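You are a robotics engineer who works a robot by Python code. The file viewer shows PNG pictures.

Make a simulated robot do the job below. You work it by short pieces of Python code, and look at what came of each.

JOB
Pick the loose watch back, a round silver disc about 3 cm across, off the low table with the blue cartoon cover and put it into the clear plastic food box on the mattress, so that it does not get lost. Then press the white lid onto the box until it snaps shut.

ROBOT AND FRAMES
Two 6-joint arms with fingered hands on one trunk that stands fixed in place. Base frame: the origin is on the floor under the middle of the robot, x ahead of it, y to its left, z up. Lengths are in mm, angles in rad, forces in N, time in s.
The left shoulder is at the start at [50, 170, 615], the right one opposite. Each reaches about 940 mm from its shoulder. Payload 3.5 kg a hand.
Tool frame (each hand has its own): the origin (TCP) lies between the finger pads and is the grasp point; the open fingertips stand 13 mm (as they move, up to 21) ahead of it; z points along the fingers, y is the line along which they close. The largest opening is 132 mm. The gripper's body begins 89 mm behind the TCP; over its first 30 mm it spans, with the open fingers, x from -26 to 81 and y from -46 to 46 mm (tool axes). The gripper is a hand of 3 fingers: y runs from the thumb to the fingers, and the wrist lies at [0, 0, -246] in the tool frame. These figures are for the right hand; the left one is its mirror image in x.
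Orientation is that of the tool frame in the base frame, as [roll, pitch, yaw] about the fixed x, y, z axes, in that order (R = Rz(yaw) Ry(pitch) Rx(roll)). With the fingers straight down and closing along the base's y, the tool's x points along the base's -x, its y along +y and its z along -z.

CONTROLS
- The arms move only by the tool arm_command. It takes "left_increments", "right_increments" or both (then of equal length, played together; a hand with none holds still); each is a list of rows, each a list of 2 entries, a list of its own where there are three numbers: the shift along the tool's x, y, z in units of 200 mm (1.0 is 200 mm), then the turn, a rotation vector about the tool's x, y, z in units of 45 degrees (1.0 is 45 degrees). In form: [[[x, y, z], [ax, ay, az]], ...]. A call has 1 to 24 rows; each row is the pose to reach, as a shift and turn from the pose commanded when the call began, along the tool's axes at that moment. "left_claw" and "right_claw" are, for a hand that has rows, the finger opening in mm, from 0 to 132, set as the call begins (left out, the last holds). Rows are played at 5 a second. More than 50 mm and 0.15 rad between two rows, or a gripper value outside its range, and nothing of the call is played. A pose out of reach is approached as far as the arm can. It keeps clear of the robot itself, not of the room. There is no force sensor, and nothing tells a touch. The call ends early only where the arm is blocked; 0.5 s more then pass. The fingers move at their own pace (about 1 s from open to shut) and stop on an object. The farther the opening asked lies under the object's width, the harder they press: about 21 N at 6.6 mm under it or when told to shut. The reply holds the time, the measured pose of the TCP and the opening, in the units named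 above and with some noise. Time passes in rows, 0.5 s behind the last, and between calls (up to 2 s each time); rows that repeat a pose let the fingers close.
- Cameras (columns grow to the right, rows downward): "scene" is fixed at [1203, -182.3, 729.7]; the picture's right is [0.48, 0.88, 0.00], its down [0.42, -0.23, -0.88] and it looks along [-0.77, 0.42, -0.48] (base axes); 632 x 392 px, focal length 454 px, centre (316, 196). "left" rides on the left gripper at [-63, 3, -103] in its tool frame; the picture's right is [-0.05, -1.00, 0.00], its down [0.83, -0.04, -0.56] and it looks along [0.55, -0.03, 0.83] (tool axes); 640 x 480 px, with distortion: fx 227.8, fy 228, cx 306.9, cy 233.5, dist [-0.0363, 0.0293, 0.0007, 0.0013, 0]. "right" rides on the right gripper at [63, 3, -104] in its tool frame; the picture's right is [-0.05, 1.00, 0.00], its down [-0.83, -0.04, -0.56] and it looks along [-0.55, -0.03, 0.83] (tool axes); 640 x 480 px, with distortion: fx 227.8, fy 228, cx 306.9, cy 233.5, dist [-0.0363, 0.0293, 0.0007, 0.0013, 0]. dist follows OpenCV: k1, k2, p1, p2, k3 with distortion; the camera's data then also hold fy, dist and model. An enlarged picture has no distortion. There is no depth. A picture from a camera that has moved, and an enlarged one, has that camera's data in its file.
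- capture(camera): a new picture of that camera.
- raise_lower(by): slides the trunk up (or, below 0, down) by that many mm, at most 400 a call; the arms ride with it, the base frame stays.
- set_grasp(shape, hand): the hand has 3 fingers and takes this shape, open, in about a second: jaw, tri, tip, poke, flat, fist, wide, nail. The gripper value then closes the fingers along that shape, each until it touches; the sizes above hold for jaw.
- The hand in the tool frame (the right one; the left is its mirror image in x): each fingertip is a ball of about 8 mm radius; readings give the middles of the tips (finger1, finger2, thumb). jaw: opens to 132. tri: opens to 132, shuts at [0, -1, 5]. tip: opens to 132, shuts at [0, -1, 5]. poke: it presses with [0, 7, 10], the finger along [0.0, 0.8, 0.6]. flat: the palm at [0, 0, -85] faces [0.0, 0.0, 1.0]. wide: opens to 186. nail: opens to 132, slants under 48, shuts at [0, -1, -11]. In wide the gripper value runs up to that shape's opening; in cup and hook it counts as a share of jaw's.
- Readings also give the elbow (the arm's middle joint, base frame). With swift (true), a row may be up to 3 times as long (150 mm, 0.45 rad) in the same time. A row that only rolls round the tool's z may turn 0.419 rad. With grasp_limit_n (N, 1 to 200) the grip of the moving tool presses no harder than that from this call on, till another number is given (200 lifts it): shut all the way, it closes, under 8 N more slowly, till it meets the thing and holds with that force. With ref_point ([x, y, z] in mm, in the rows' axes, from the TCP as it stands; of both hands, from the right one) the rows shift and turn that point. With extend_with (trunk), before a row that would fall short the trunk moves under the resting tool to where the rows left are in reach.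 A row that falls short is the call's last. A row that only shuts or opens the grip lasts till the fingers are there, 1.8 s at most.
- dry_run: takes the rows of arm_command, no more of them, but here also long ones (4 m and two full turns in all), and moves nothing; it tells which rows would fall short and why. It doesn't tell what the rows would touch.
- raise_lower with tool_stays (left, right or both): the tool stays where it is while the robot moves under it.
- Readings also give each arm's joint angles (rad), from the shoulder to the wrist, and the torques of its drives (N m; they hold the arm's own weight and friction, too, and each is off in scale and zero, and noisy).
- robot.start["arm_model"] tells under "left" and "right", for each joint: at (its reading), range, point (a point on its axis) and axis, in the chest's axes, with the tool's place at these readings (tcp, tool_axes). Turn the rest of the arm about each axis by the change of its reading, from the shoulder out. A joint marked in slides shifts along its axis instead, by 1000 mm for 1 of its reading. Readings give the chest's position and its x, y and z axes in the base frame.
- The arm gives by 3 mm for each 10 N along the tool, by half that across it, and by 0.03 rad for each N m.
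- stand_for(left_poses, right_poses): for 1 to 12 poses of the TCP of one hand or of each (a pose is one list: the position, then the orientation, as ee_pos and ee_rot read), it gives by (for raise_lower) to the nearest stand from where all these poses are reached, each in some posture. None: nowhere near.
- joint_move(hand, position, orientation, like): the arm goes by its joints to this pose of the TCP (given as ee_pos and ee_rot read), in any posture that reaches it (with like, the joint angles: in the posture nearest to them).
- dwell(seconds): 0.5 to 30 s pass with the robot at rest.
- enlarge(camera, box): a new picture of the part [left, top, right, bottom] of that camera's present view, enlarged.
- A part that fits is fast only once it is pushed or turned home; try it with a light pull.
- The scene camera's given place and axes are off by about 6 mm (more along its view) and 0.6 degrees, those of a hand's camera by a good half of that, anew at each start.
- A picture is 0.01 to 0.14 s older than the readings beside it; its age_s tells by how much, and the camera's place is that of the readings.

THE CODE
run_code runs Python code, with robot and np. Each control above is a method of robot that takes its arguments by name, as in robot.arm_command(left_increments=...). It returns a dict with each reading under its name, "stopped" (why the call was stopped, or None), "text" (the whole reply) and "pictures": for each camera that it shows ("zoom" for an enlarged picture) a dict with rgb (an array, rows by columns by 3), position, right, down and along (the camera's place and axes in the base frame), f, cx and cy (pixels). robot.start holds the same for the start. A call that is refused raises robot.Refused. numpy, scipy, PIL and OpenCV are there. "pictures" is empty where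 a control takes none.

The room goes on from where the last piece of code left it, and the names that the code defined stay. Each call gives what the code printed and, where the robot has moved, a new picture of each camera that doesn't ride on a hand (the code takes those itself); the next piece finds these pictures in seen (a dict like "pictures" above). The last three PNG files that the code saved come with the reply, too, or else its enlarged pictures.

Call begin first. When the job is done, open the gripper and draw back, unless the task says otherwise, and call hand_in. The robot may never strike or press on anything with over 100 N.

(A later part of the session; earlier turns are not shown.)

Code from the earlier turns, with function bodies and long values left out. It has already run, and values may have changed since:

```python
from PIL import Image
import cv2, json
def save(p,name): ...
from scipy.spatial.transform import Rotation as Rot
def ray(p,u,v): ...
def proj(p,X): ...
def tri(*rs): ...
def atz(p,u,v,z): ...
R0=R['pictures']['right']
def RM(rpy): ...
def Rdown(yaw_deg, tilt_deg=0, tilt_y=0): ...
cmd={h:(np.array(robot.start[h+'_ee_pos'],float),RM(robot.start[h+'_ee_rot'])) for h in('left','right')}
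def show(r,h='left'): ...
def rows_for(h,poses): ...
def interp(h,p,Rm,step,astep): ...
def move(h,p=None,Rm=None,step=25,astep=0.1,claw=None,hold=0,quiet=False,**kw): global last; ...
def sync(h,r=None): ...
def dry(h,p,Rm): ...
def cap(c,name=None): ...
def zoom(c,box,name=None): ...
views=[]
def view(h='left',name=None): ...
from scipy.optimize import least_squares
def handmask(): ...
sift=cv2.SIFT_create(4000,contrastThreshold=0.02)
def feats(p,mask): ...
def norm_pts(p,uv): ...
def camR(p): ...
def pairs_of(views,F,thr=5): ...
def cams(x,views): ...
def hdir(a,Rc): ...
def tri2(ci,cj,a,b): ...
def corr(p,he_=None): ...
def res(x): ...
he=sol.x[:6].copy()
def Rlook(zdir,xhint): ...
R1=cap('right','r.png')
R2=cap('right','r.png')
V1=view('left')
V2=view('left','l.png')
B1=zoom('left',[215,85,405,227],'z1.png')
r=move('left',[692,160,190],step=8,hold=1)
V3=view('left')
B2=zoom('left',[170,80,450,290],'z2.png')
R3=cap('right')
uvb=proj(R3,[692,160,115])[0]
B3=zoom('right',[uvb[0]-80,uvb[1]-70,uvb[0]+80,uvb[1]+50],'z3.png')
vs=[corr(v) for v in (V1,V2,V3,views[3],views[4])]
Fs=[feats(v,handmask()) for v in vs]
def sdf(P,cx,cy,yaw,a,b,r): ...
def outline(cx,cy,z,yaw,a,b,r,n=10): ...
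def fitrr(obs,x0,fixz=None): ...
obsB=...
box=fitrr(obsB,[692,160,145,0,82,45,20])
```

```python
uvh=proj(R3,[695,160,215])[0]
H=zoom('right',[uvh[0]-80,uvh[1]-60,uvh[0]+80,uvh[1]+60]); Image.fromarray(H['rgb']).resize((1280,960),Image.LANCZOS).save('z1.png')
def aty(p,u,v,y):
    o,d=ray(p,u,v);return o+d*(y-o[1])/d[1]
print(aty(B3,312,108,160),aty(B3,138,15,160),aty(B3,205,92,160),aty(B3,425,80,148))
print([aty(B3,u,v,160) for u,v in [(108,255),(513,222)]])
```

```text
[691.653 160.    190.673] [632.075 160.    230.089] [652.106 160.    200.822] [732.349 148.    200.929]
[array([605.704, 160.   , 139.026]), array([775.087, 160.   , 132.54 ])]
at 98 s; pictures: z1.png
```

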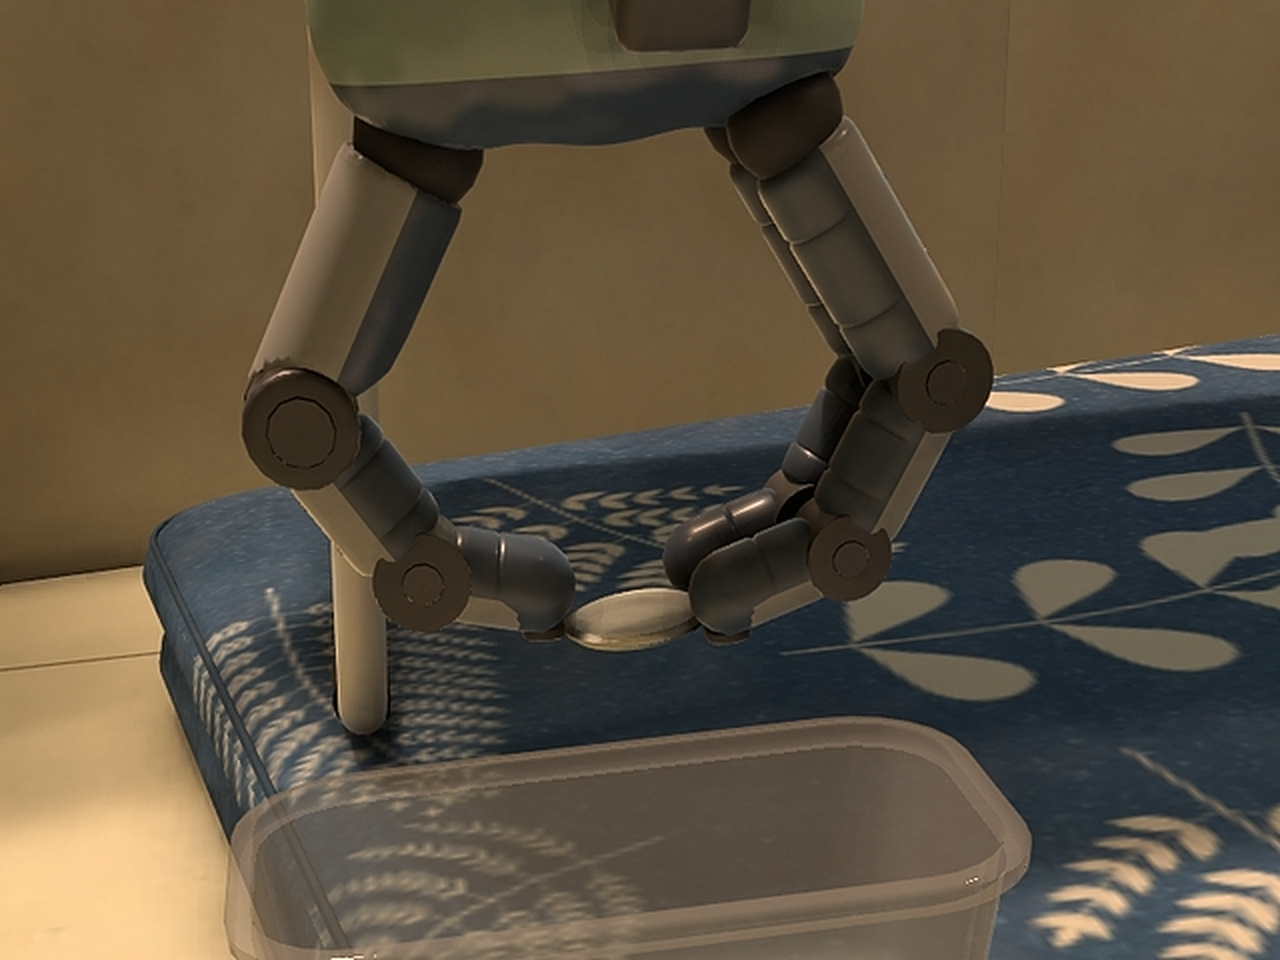

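```python
d0=aty(H,631/2,619/2,160);print(d0)
for n,(u,v),y in [('th k2 out',(243,425),151),('th k2 c',(301,432),150),('th mid',(296,495),160),('th mid2',(345,565),160),('th k1 out',(373,585),152),('f k2 out',(993,378),140),('f k2 c',(944,381),139),('f mid',(950,435),148),('f mid2',(893,540),148),('f k1 out',(891,560),140)]:
    print(n,aty(H,u/2,v/2,y)-d0)
print('inner rim',[atz(corr(B1),u,v,148) for u,v in [(55,160),(68,290),(575,180),(555,280),(300,105),(300,380)]])
```

```text
[691.363 160.    190.15 ]
th k2 out [-65.955  -9.     43.618]
th k2 c [-56.402 -10.     41.851]
th mid [-59.283   0.     28.894]
th mid2 [-52.383   0.     15.592]
th k1 out [-47.726  -8.     13.91 ]
f k2 out [ 62.248 -20.     42.608]
f k2 c [ 53.239 -21.     43.087]
f mid [ 57.611 -12.     31.678]
f mid2 [ 47.682 -12.     13.897]
f k1 out [ 45.114 -20.     12.852]
inner rim [array([763.534, 136.59 , 148.   ]), array([764.409, 174.151, 148.   ]), array([614.663, 133.645, 148.   ]), array([613.601, 162.652, 148.   ]), array([694.726, 118.804, 148.   ]), array([690.785, 200.614, 148.   ])]
at 98 s; pictures: none, as the robot has not moved
```

```python
r=move('left',[690,161,160],step=8,hold=2)
r=move('left',[690,161,118],step=6,hold=2)
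uvh=proj(R3,[690,160,135])[0]
HB=[uvh[0]-72,uvh[1]-54,uvh[0]+72,uvh[1]+54]
H=zoom('right',HB); Image.fromarray(H['rgb']).resize((960,720),Image.LANCZOS).save('z1.png')
V=view('left','l.png')
```

```text
left t 99.7 pos [691.7 161.7 160. ] err [1.7 0.7 0. ] roterr [-0.002  0.002 -0.001] w 20.5 stop None
   q [-0.012, 1.4, 0.0, 0.232, 0.002, -1.4, 0.012] tau [0.54, 13.54, -0.21, -4.0, 0.0, 0.09, -0.16] chest [0.8, 0.3, 517.4]
left t 101.6 pos [691.1 161.9 117.9] err [ 1.1  0.9 -0.1] roterr [-0.002  0.002 -0.001] w 20.5 stop None
   q [-0.012, 1.339, 0.0, 0.239, 0.002, -1.34, 0.012] tau [-0.02, 13.75, -0.36, -6.0, 0.03, 0.1, -0.12] chest [0.8, 0.3, 517.4]
at 102 s; pictures: scene, z1.png, l.png
```

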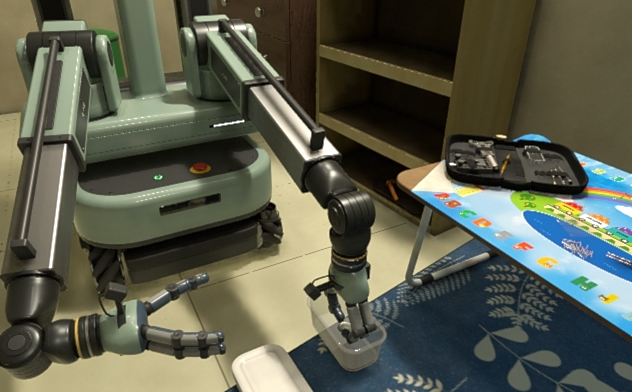

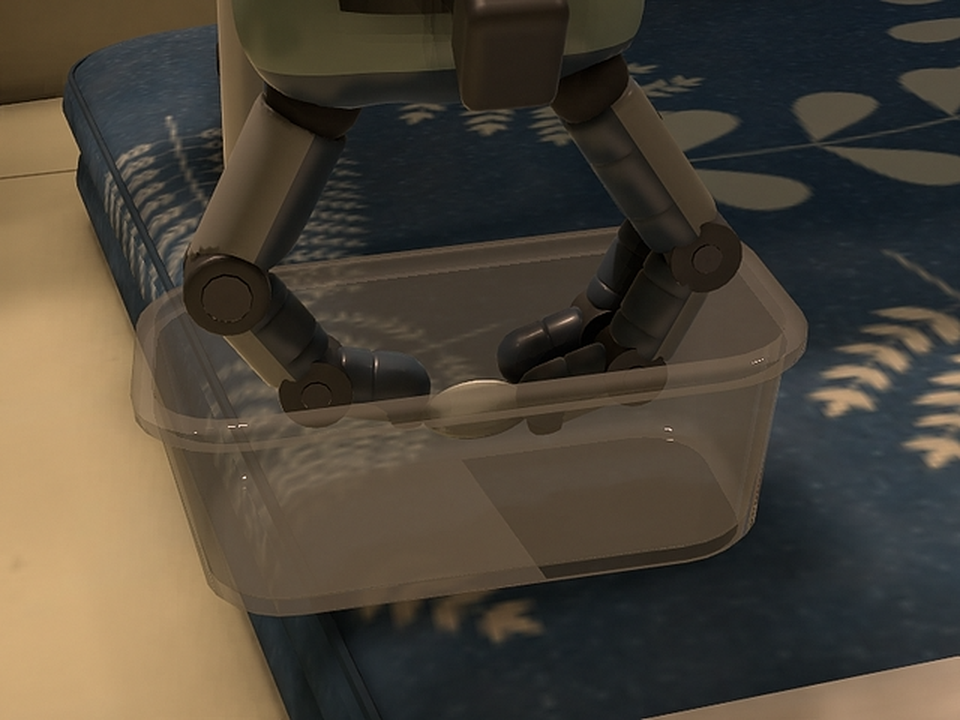

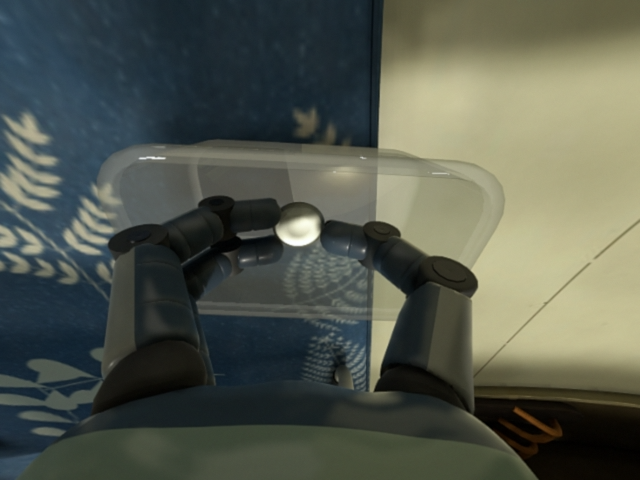

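```python
q=corr(V)
for z in (158,161,164): print(z,atz(q,109,243,z),atz(q,478,284,z))
print(aty(q,109,243,141),aty(q,478,284,152))
print('rim outer',atz(q,97,180,146),atz(q,504,205,146),' inner',atz(q,112,185,148),atz(q,490,205,148))
box2=fitrr(obsB+[(q,[(97,180),(504,205),(150,144),(300,147),(440,159),(490,176),(110,156),(490,240),(300,321),(230,315)])],box)
```

```text
158 [765.065 150.193 158.   ] [611.321 164.313 158.   ]
161 [761.938 147.833 161.   ] [614.713 161.354 161.   ]
164 [758.812 145.472 164.   ] [618.106 158.395 164.   ]
[752.89  141.    169.683] [625.437 152.    170.483]
rim outer [769.252 129.52  146.   ] [608.845 131.289 146.   ]  inner [762.742 130.347 148.   ] [616.333 130.7   148.   ]
[688.869 160.654 147.746  -0.002  81.688  45.834  27.641] yaw deg -0.12407680803505564 rms 0.9948848507415258
at 102 s; pictures: none, as the robot has not moved
```

```python
for z in (104,97,94):
    r=move('left',[689.5,161,z],step=5,hold=2)
    if r['left_joint torques'][1]<12: break
H=zoom('right',HB); Image.fromarray(H['rgb']).resize((960,720),Image.LANCZOS).save('z1.png')
V=view('left','l.png')
```

```text
left t 102.7 pos [691.2 160.8 106.1] err [ 1.7 -0.2  2.1] roterr [-0.002  0.002 -0.001] w 20.0 stop None
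   q [-0.012, 1.319, 0.0, 0.241, 0.002, -1.321, 0.012] tau [0.25, 13.87, -0.3, -6.43, -0.03, 0.13, -0.18] chest [0.8, 0.3, 517.4]
left t 103.8 pos [689.5 161.7  98.1] err [0.  0.7 1.1] roterr [-0.002  0.002 -0.001] w 20.0 stop None
   q [-0.012, 1.307, 0.0, 0.244, 0.002, -1.309, 0.012] tau [0.22, 13.72, -0.14, -6.15, 0.02, 0.11, -0.12] chest [0.8, 0.3, 517.4]
left t 104.4 pos [690.5 159.5  96.2] err [ 1.  -1.5  2.2] roterr [-0.002  0.002 -0.001] w 20.0 stop None
   q [-0.014, 1.302, 0.0, 0.244, 0.002, -1.304, 0.014] tau [0.13, 13.77, -0.16, -6.41, 0.01, 0.09, -0.18] chest [0.8, 0.3, 517.4]
at 104 s; pictures: scene, z1.png, l.png
```

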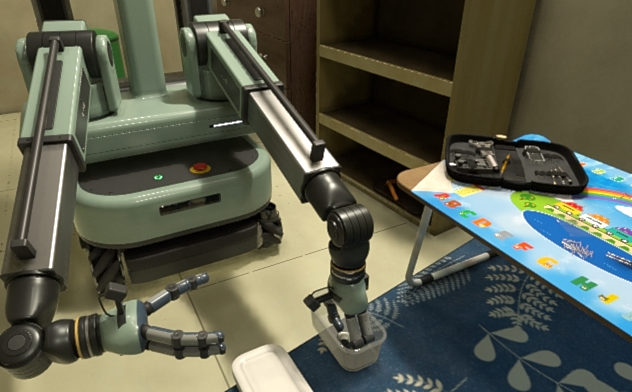

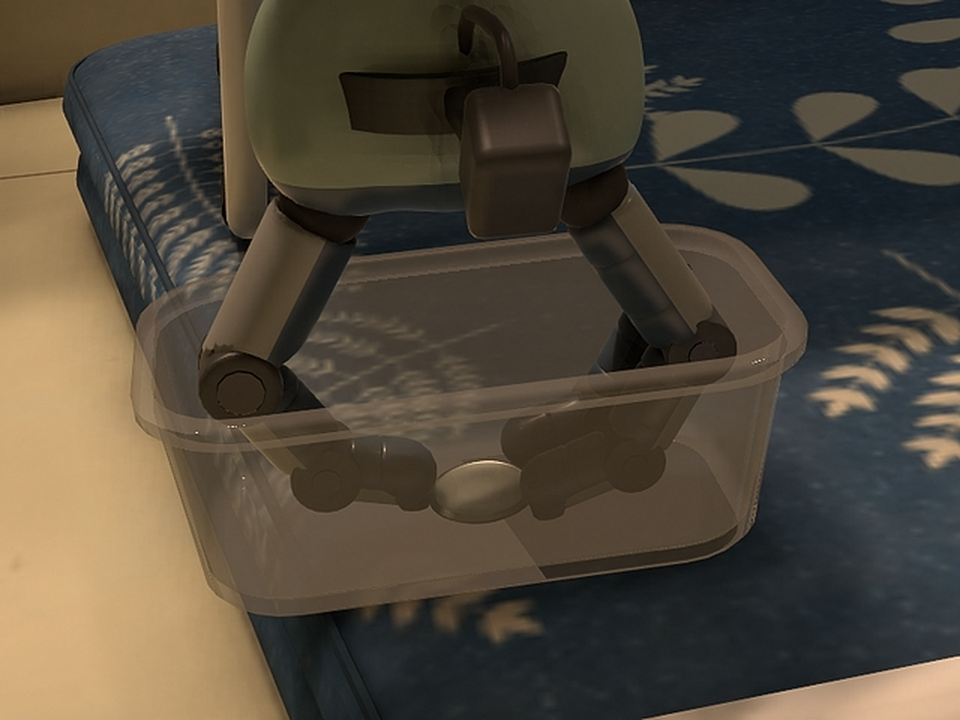

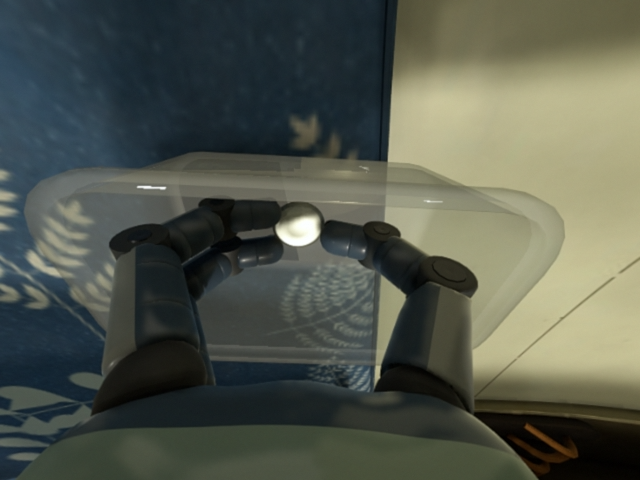

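```python
for z in (92,90.5):
    r=move('left',[689.5,161,z],step=5,hold=3)
    if r['left_joint torques'][1]<12.8: break
r=move('left',claw=31,hold=5)
print(r['left_fingertips'])
H=zoom('right',HB); Image.fromarray(H['rgb']).resize((960,720),Image.LANCZOS).save('z1.png')
r=move('left',[689.5,161,110],step=5,hold=1)
r=move('left',[689.5,161,200],step=12,hold=1)
H=zoom('right',HB); Image.fromarray(H['rgb']).resize((960,720),Image.LANCZOS).save('z2.png')
V=view('left','l.png')
```

```text
left t 105.3 pos [690.8 160.   92.5] err [ 1.3 -1.   0.5] roterr [-0.002  0.002 -0.001] w 20.0 stop None
   q [-0.014, 1.3, 0.0, 0.246, 0.002, -1.3, 0.014] tau [0.4, 13.64, -0.44, -6.43, 0.02, 0.04, -0.15] chest [0.8, 0.3, 517.5]
left t 106.2 pos [690.7 160.   91. ] err [ 1.2 -1.   0.5] roterr [-0.002  0.002 -0.001] w 20.0 stop None
   q [-0.014, 1.299, 0.0, 0.246, 0.002, -1.3, 0.014] tau [0.19, 13.46, -0.37, -6.2, -0.02, -0.02, -0.12] chest [0.8, 0.3, 517.5]
left t 108.4 pos [690.7 160.   90.7] err [ 1.2 -1.   0.2] roterr [-0.002  0.002 -0.001] w 31.5 stop None
   q [-0.014, 1.299, 0.0, 0.246, 0.002, -1.299, 0.014] tau [0.36, 14.11, -0.6, -6.56, -0.01, 0.02, -0.13] chest [0.8, 0.3, 517.4]
[[-11.6, 24.0, -10.6], [12.0, 22.7, -10.9], [0.0, -24.4, -12.9]]
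left t 109.7 pos [690.2 161.1 111.1] err [0.7 0.1 1.1] roterr [-0.002  0.002 -0.001] w 31.4 stop None
   q [-0.014, 1.326, 0.0, 0.239, 0.002, -1.328, 0.014] tau [0.27, 14.77, -0.27, -6.4, 0.01, -0.02, -0.14] chest [0.8, 0.3, 517.4]
left t 111.7 pos [689.4 161.7 199.9] err [-0.1  0.7 -0.1] roterr [-0.002  0.002 -0.001] w 31.4 stop None
   q [-0.012, 1.461, 0.0, 0.223, 0.002, -1.461, 0.012] tau [0.13, 14.44, -0.49, -2.74, 0.0, -0.01, -0.13] chest [0.8, 0.3, 517.4]
at 112 s; pictures: scene, z1.png, z2.png, l.png
```

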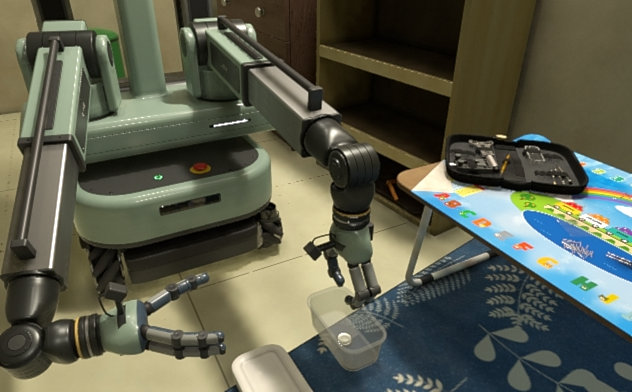

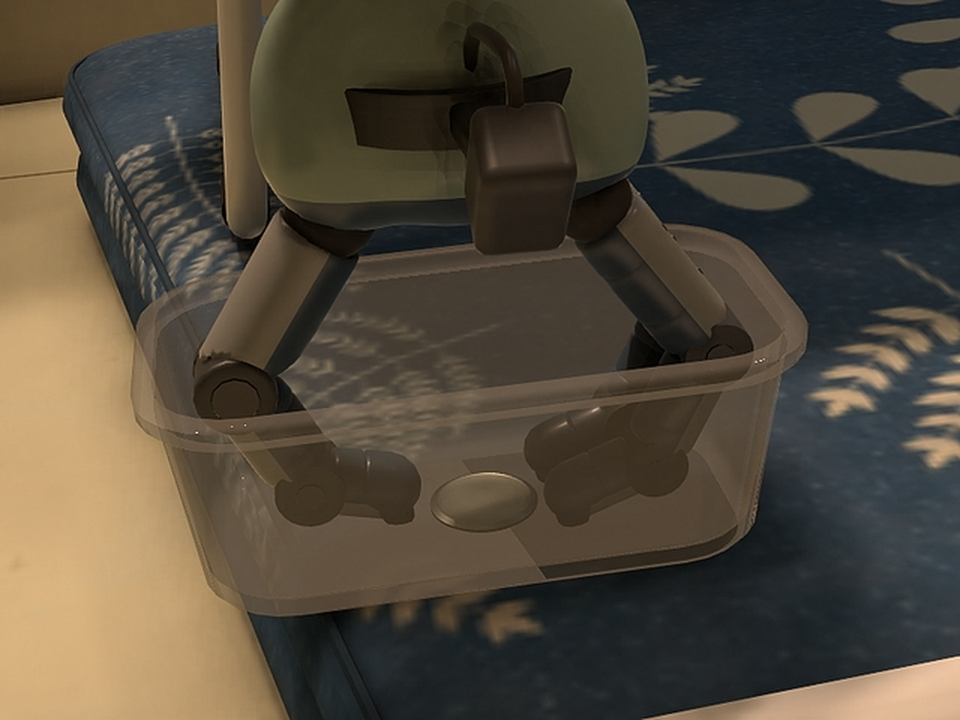

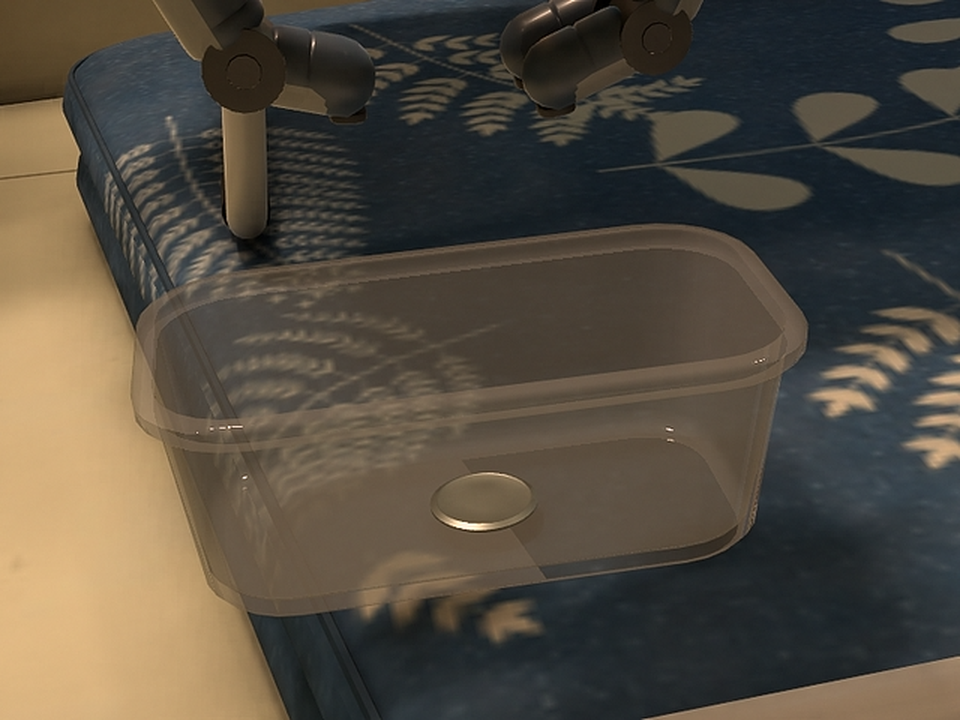

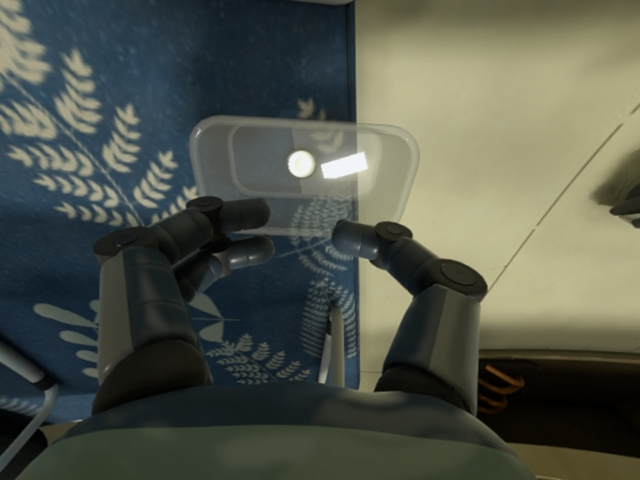

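```python
dry('right',[690,-190,190],Rlook([0.2,1,0],[0,0,1]))
r=move('right',[690,-190,200],Rlook([0.2,1,0],[0,0,1]),step=25,hold=1)
r=move('left',[689.5,150,240],step=15)
r=robot.set_grasp(shape='jaw',hand='left'); last=r
r=move('left',[700,60,240],Rdown(45,5),step=20,astep=0.1,claw=132)
r=move('left',[730,0,220],Rdown(0,10),step=20,hold=2)
W1=view('left','l.png')
R4=cap('right','r.png')
uvl=proj(R4,[730,0,100])[0]
LR1=zoom('right',[uvl[0]-100,uvl[1]-75,uvl[0]+100,uvl[1]+75],'z1.png')
```

```text
right hand would fall short: row 1 (row 1: joint 3 at its end (1 is at the shoulder); short by 41.0 mm and 0.017 rad; no clear posture reaches the last pose from here; it does with the tool turned by [0.0, 0.0, -0.524] rad about the base axes; with extend_with the robot looks for a place from which the rows are in reach)
right fingertips at the last pose, as now bent (base frame): [[763.0, -200.0, 205.0], [763.0, -200.0, 181.0], [616.0, -172.0, 193.0]]
right t 113.2 pos [ 680.3 -161.6  214.1] err [-9.7 28.4 14.1] roterr [0.    0.003 0.009] w 131.8 stop None
   q [0.38, 1.122, 0.0, 0.278, 1.487, -1.744, -0.454] tau [0.14, 15.57, 0.83, -10.45, 0.82, -0.5, 0.25] chest [0.8, 0.3, 517.4]
left t 114.2 pos [690.3 148.5 240.4] err [ 0.8 -1.5  0.4] roterr [-0.002  0.002 -0.001] w 31.4 stop None
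   q [-0.031, 1.525, 0.0, 0.222, 0.002, -1.525, 0.031] tau [-0.3, 14.32, -0.32, -1.39, 0.06, -0.05, -0.11] chest [0.8, 0.3, 517.4]
left t 117.3 pos [700.5  60.1 241. ] err [0.5 0.1 1. ] roterr [ 0.004 -0.001  0.002] w 131.4 stop None
   q [-0.173, 1.524, 0.0, 0.22, -0.019, -1.436, -0.607] tau [-0.12, 14.66, -0.35, -1.62, 0.03, 0.2, -0.17] chest [0.8, 0.2, 517.4]
left t 119.3 pos [731.9  -0.2 221.6] err [ 1.9 -0.2  1.6] roterr [ 0.006 -0.001  0.003] w 131.4 stop None
   q [-0.262, 1.489, 0.0, 0.244, -0.052, -1.323, -1.297] tau [-0.23, 14.2, -0.5, -2.31, -0.14, 0.22, -0.2] chest [0.8, 0.2, 517.4]
at 119 s; pictures: scene, l.png, r.png, z1.png
```

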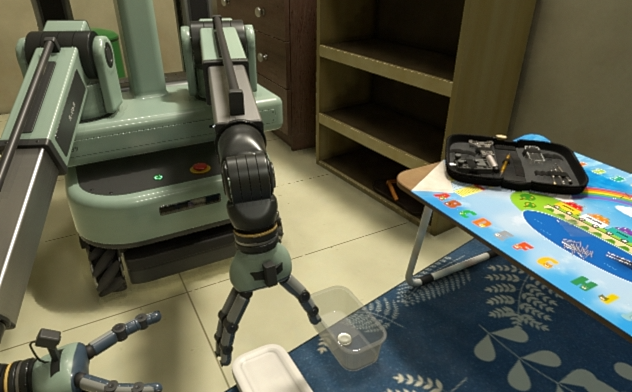

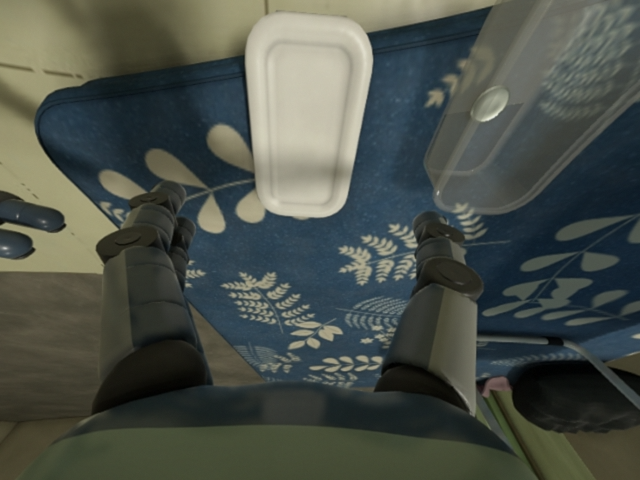

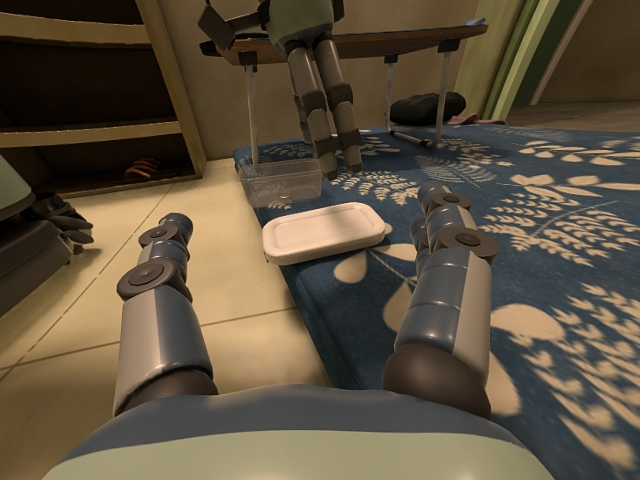

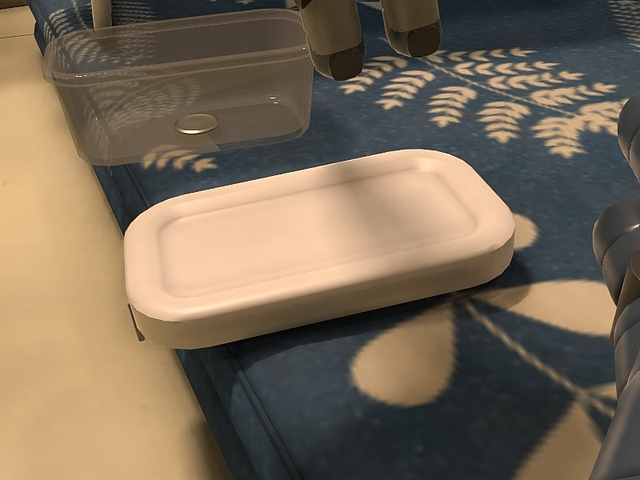

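```python
sync('right')
LA=zoom('left',[160,0,460,225],'z1.png')
r=move('left',[735,60,230],Rdown(90,10),step=20,astep=0.12,hold=2)
W2=view('left'); u=proj(corr(W2),[730,0,100])[0];print(u)
r=move('left',[728,0,230],Rdown(90,10),step=20,astep=0.12,hold=2)
W3=view('left'); u=proj(corr(W3),[730,0,100])[0];print(u)
LB=zoom('left',[u[0]-130,u[1]-97,u[0]+130,u[1]+98],'z2.png')
LC=zoom('right',[250,225,310,270],'z3.png')
```

```text
left t 122.6 pos [737.6  58.8 232.4] err [ 2.6 -1.2  2.4] roterr [-0.002 -0.     0.   ] w 131.4 stop None
   q [-0.168, 1.506, 0.0, 0.236, -0.028, -1.333, 0.173] tau [0.66, 14.82, -0.03, -1.37, 0.08, 0.26, -0.11] chest [0.8, 0.2, 517.4]
[341.24   93.769]
left t 124.0 pos [729.1   1.5 230.6] err [1.1 1.5 0.6] roterr [-0.002 -0.    -0.002] w 131.4 stop None
   q [-0.258, 1.504, 0.0, 0.239, -0.044, -1.335, 0.265] tau [-0.13, 14.63, -0.22, -1.61, 0.04, 0.23, -0.11] chest [0.8, 0.2, 517.4]
[324.61  158.733]
at 124 s; pictures: scene, z1.png, z2.png, z3.png
```

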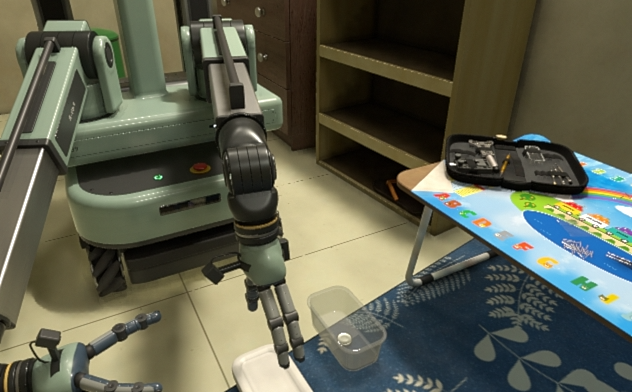

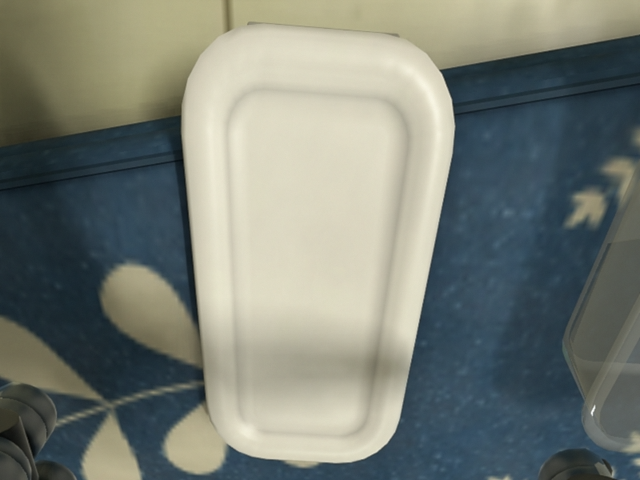

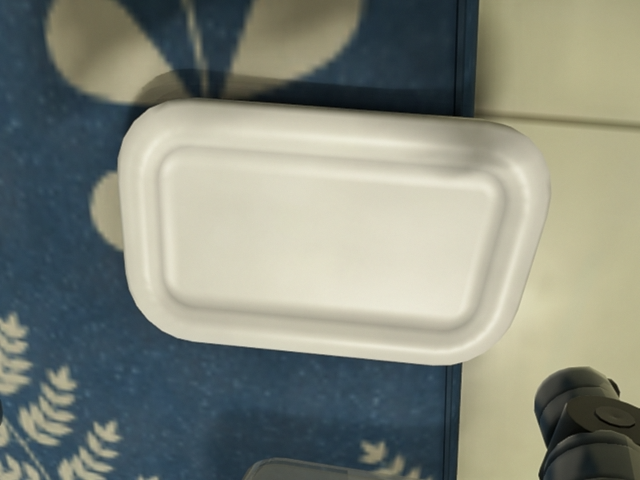

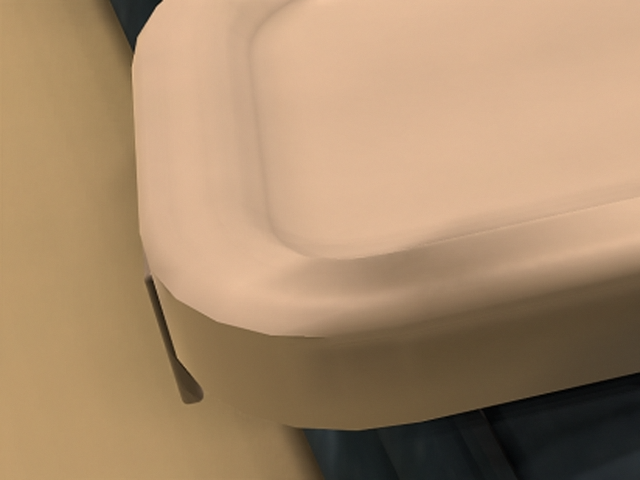

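```python
def refine(p,model,halfw=7,minc=12):
    # model: cx,cy,z,yaw,a,b,r -> subpixel edge points near the projected outline
    O=outline(*model,n=6); O2=[]
    for i in range(len(O)):
        a,b=O[i],O[(i+1)%len(O)];n=max(1,int(np.linalg.norm(a-b)/5))
        O2+=[a+(b-a)*k/n for k in range(n)]
    uv=proj(p,np.array(O2));im=cv2.GaussianBlur(p['rgb'].astype(np.float32),(0,0),0.8);out=[]
    from scipy.ndimage import map_coordinates
    for i in range(len(uv)):
        t=uv[(i+1)%len(uv)]-uv[i-1];n=np.array([t[1],-t[0]])/np.linalg.norm(t)
        s=np.arange(-halfw,halfw+.01,.25);q=uv[i]+s[:,None]*n
        if q.min()<1 or q[:,0].max()>im.shape[1]-2 or q[:,1].max()>im.shape[0]-2: continue
        pr=np.stack([map_coordinates(im[...,c],[q[:,1],q[:,0]],order=1) for c in range(3)],1)
        g=np.linalg.norm(pr[4:]-pr[:-4],axis=1);k=g.argmax()
        if g[k]>minc and 0<k<len(g)-1: out.append(q[k+2]+0.5)
    return out
def overlay(p,models,name,pts=None,k=2):
    im=cv2.resize(p['rgb'],None,fx=k,fy=k,interpolation=cv2.INTER_CUBIC)
    for m,col in models:
        cv2.polylines(im,[np.round(proj(p,outline(*m))*k*8).astype(np.int32)],True,col,1,cv2.LINE_AA,3)
    for u in (pts or []): cv2.circle(im,(int(u[0]*k),int(u[1]*k)),2,(255,255,0),-1)
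    Image.fromarray(im).save(name)
obsL=[(corr(LA),[(182,130),(192,250),(203,370),(454,120),(432,260),(407,390),(300,26),(350,30),(260,459),(340,463),(205,52),(432,62),(218,433),(385,447)]),
(corr(LB),[(220,99),(350,108),(470,117),(550,190),(535,255),(520,305),(430,364),(300,352),(200,342),(118,170),(123,240),(135,122),(530,140),(490,346),(145,320)])]
lid=fitrr(obsL,[730,0,103,0,86,48,28])
obsL2=[(p,refine(p,lid)) for p,_ in obsL]
lid=fitrr(obsL2,lid)
overlay(corr(LB),[(lid,(255,0,0))],'z1.png',obsL2[1][1])
overlay(LR1,[(lid,(255,0,0)),(np.r_[lid[:2],89,lid[3:]],(0,255,0))],'z2.png')
```

```text
[730.549  -0.461 110.67    0.017  85.515  48.876  31.096] yaw deg 1.0023918243708572 rms 1.1023861276035576
[730.004  -0.709 111.137   0.015  85.154  48.565  30.352] yaw deg 0.851360635058543 rms 0.9623937676677775
at 124 s; pictures: z1.png, z2.png
```

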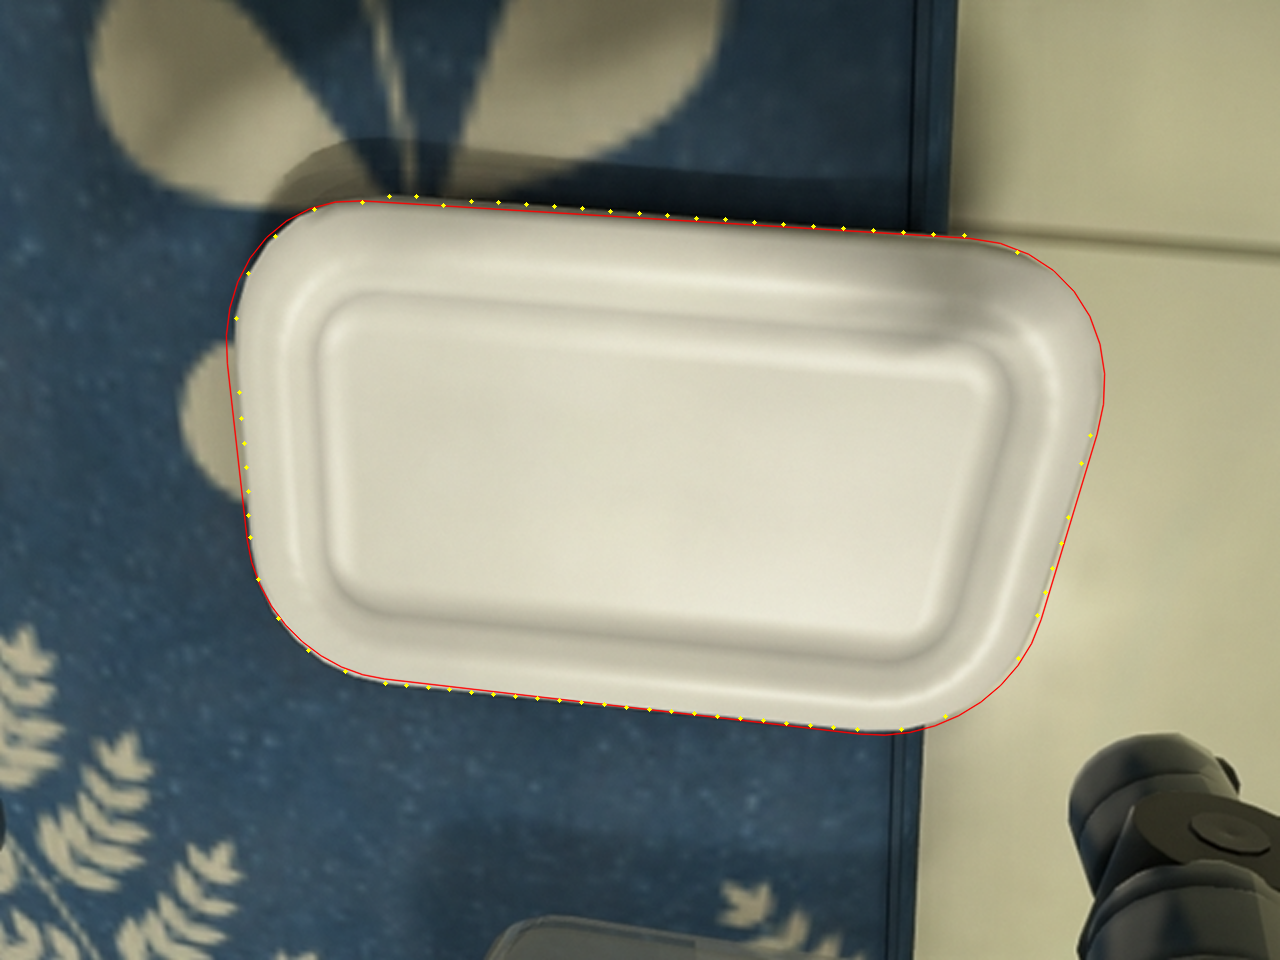

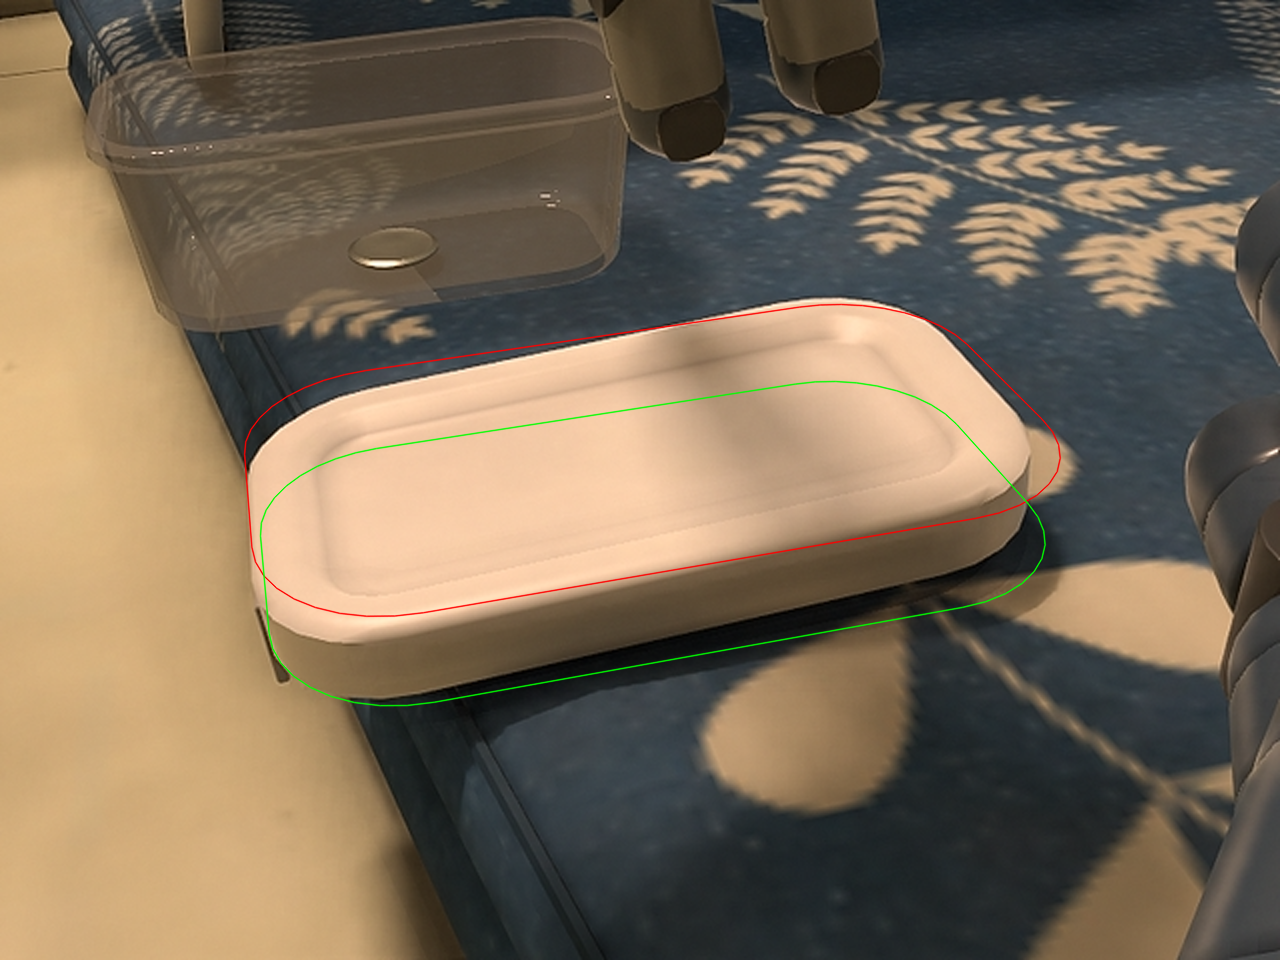

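```python
def rmask():
    m=np.full((480,640),255,np.uint8)
    cv2.fillPoly(m,[np.array([(30,480),(105,410),(108,270),(150,205),(200,205),(200,290),(225,380),(375,375),(400,290),(400,215),(420,172),(465,180),(505,235),(498,400),(570,480)])],0)
    return m
def lmask():
    m=rmask()[:,::-1].copy()
    m=np.roll(m,-28,1); return cv2.erode(m,np.ones((15,15),np.uint8))
# orthophotos of the mattress plane from each view -> matching is easy there
def ortho(p,z=89.5,x0=600,x1=1100,y0=-350,y1=350,s=1.0):
    xs,ys=np.meshgrid(np.arange(x0,x1,s),np.arange(y0,y1,s))
    X=np.c_[xs.ravel(),ys.ravel(),np.full(xs.size,z)]
    c=(X-p['position'])@camR(p)
    x,y=c[:,0]/c[:,2],c[:,1]/c[:,2];r2=x*x+y*y
    k1,k2,p1,p2,_=p['dist'] if 'dist' in p else (0,0,0,0,0)
    f=1+k1*r2+k2*r2*r2
    u=p['f']*(x*f+2*p1*x*y+p2*(r2+2*x*x))+p['cx'];v=p.get('fy',p['f'])*(y*f+p1*(r2+2*y*y)+2*p2*x*y)+p['cy']
    bad=(c[:,2]<10)|(r2>3.5);u[bad]=-10
    u=u.reshape(xs.shape).astype(np.float32);v=v.reshape(xs.shape).astype(np.float32)
    return cv2.remap(p['rgb'],u,v,cv2.INTER_CUBIC),u,v
LV=[(corr(v),m) for v,m in [(W1,lmask()),(W2,lmask()),(W3,lmask()),(V2,handmask()),(V1,handmask())]]
RV=[(v,rmask()) for v in (R0,R1,R2,R3,R4)]
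def ofeat(p,m):
    im,u,v=ortho(p);mm=cv2.remap(m,u,v,cv2.INTER_NEAREST);mm[:,:65]=0
    k,d=sift.detectAndCompute(cv2.cvtColor(im,cv2.COLOR_RGB2GRAY),cv2.erode(mm,np.ones((9,9),np.uint8)))
    return np.array([x.pt for x in k])-0.25+[600,-350],d
FL=[ofeat(*v) for v in LV];FR=[ofeat(*v) for v in RV]
M=[]
for j,(pr,dr) in enumerate(FR):
    for i,(pl,dl) in enumerate(FL):
        m=[a for a,b in cv2.BFMatcher().knnMatch(dr,dl,k=2) if a.distance<0.75*b.distance and np.linalg.norm(pr[a.queryIdx]-pl[a.trainIdx])<20]
        if len(m)<4: continue
        Xr=np.c_[pr[[a.queryIdx for a in m]],np.full(len(m),89.5)];Xl=np.c_[pl[[a.trainIdx for a in m]],np.full(len(m),89.5)]
        M.append((j,i,norm_pts(RV[j][0],proj(RV[j][0],Xr)),norm_pts(LV[i][0],proj(LV[i][0],Xl))));print(j,i,len(m),np.median(Xr-Xl,0))
def res2(x):
    r=[]
    for j,i,a,b in M:
        L_=LV[i][0];d=hdir(b,camR(L_));X=L_['position']+d*((x[6]-L_['position'][2])/d[:,2])[:,None]
        q=corr(RV[j][0],x[:6]);c=(X-q['position'])@camR(q);r.append(((c[:,:2]/c[:,2:]-a)*228).ravel())
    r=np.concatenate(r);r=np.sign(r)*np.sqrt(np.log1p(r*r))
    return np.r_[r,x[:3]/[3,3,6],x[3:6]/0.006,(x[6]-89.5)/0.5]
s2=least_squares(res2,np.r_[np.zeros(6),89.5],x_scale=[1,1,1,.003,.003,.003,1]);print(s2.x,s2.x[3:6]*1000,np.sqrt(np.mean(s2.fun**2)))
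her=s2.x[:6]
overlay(corr(LR1,her),[(lid,(255,0,0)),(np.r_[lid[:2],89,lid[3:]],(0,255,0)),(box2,(0,255,255))],'z2.png')
```

```text
0 0 221 [ 2.209 -0.868  0.   ]
0 1 81 [ 1.871 -3.831  0.   ]
0 2 104 [ 2.094 -2.523  0.   ]
0 3 118 [ 2.795 -4.355  0.   ]
0 4 165 [ 2.099 -2.651  0.   ]
1 3 89 [-1.058  6.384  0.   ]
1 4 68 [-2.368  7.633  0.   ]
2 0 50 [-0.383  6.591  0.   ]
2 1 90 [-2.208  4.007  0.   ]
2 2 189 [-0.524  5.286  0.   ]
2 3 40 [-1.488  2.971  0.   ]
2 4 53 [-2.026  4.602  0.   ]
3 0 30 [-4.694  5.423  0.   ]
3 1 108 [-5.111  3.315  0.   ]
3 2 107 [-4.889  5.036  0.   ]
3 3 35 [-4.843  0.072  0.   ]
3 4 76 [-5.408  2.099  0.   ]
4 0 97 [-4.054  5.483  0.   ]
4 1 52 [-4.401  0.622  0.   ]
4 2 110 [-4.165  4.183  0.   ]
4 3 59 [-3.681 -1.018  0.   ]
4 4 69 [-4.197  1.021  0.   ]
[ 4.897  4.814 -8.052  0.01  -0.006  0.004 88.926] [10.029 -6.243  4.429] 0.5624546973866835
at 124 s; pictures: z2.png
```

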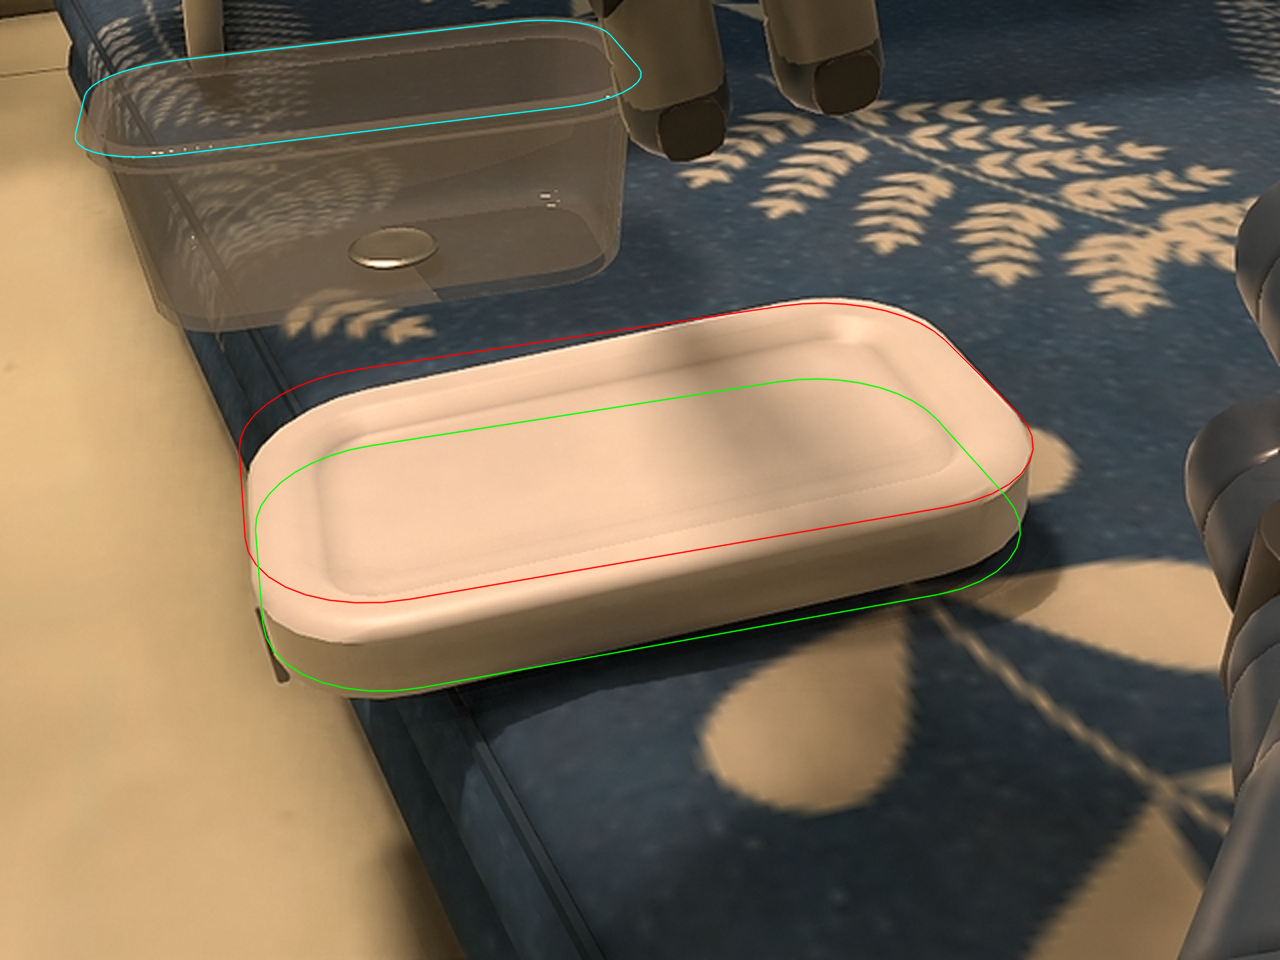

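```python
# joint registration of all views on the mattress plane
AV=[(v,m,'l') for v,m in [(W1,lmask()),(W2,lmask()),(W3,lmask()),(V2,handmask()),(V1,handmask()),(V3,handmask()),(V,handmask())]]+[(v,rmask(),'r') for v in (R0,R2,R3,R4)]
def cc(v,h): return corr(v,he if h=='l' else her)
FA=[ofeat(cc(v,h),m) for v,m,h in AV]
def omatch(Fa,Fb,pa,pb,tol=8):
    (p1,d1),(p2,d2)=Fa,Fb
    m=[a for a,b in cv2.BFMatcher().knnMatch(d1,d2,k=2) if a.distance<0.75*b.distance and np.linalg.norm(p1[a.queryIdx]-p2[a.trainIdx])<tol]
    if len(m)<4: return None
    X1=np.c_[p1[[a.queryIdx for a in m]],np.full(len(m),89.5)];X2=np.c_[p2[[a.trainIdx for a in m]],np.full(len(m),89.5)]
    return norm_pts(pa,proj(pa,X1)),norm_pts(pb,proj(pb,X2))
MM=[]
for i in range(len(AV)):
    for j in range(i+1,len(AV)):
        m=omatch(FA[i],FA[j],cc(AV[i][0],AV[i][2]),cc(AV[j][0],AV[j][2]))
        if m: MM.append((i,j,*m))
def adj(q,d):
    q=dict(q);q['position']=q['position']+d[:3];R2_=Rot.from_rotvec(d[3:]).as_matrix()@camR(q);q['right'],q['down'],q['along']=R2_.T;return q
def camsA(x): return [adj(corr(v,x[:6] if h=='l' else x[6:12]),x[15+6*i:21+6*i]) for i,(v,m,h) in enumerate(AV)]
def res3(x):
    C=[(c['position'],camR(c)) for c in camsA(x)];r=[]
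    n=np.array([x[13],x[14],1]);p0=np.array([750,80,x[12]])
    for i,j,a,b in MM:
        d=hdir(a,C[i][1]);X=C[i][0]+d*(((p0-C[i][0])@n)/(d@n))[:,None]
        c=(X-C[j][0])@C[j][1];r.append(((c[:,:2]/c[:,2:]-b)*228/0.6).ravel())
    r=np.concatenate(r);r=np.sign(r)*np.sqrt(np.log1p(r*r))
    return np.r_[r,(x[:6]-he)/[.4,.4,.6,.001,.001,.001],x[6:12]/[3,3,6,.006,.006,.006],(x[12]-89.5)/1,x[13:15]/0.003,(x[15:].reshape(-1,6)/[.5,.5,.5,.0012,.0012,.0012]).ravel()]
x0=np.r_[he,her,89.5,0,0,np.zeros(6*len(AV))]
sc=np.r_[np.tile([1,1,1,.003,.003,.003],2),1,.003,.003,np.tile([1,1,1,.003,.003,.003],len(AV))]
s3=least_squares(res3,x0,x_scale=sc,max_nfev=25)
k6=np.array([1,1,1,1000,1000,1000])
print(s3.x[:6]*k6,s3.x[6:12]*k6,s3.x[12],s3.x[13:15]*1000,np.sqrt(np.mean(s3.fun**2)));print(s3.x[15:].reshape(-1,6)*k6)
CA=camsA(s3.x)
```

```text
[ 2.876  0.588 -9.233 -1.885  0.536 -3.064] [ 4.142  0.15  -6.713  1.744 -3.702  6.078] 89.61829291668856 [ 0.34  -0.277] 0.37204104975589125
[[ 0.503  0.508 -0.318  0.387  0.573  1.913]
 [-0.583 -0.141  0.466 -0.271  0.076 -1.515]
 [-0.146  0.362 -0.366 -0.171 -0.583 -0.64 ]
 [ 0.218 -0.524  0.361 -0.735 -0.641 -0.503]
 [-0.041  0.553  0.777  0.395  0.243  0.773]
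 [-0.126 -0.144 -0.151  0.836 -0.905  1.085]
 [ 0.608 -0.182  0.043  0.483  0.14  -0.656]
 [-0.507 -0.048 -0.351 -0.511  0.956  1.041]
 [ 0.089  0.792 -1.185 -0.471  0.946 -0.772]
 [ 0.726 -0.502  0.271  0.354  0.394 -0.125]
 [-0.741 -0.673  0.423 -0.563  0.12   0.367]]
at 124 s; pictures: none, as the robot has not moved
```

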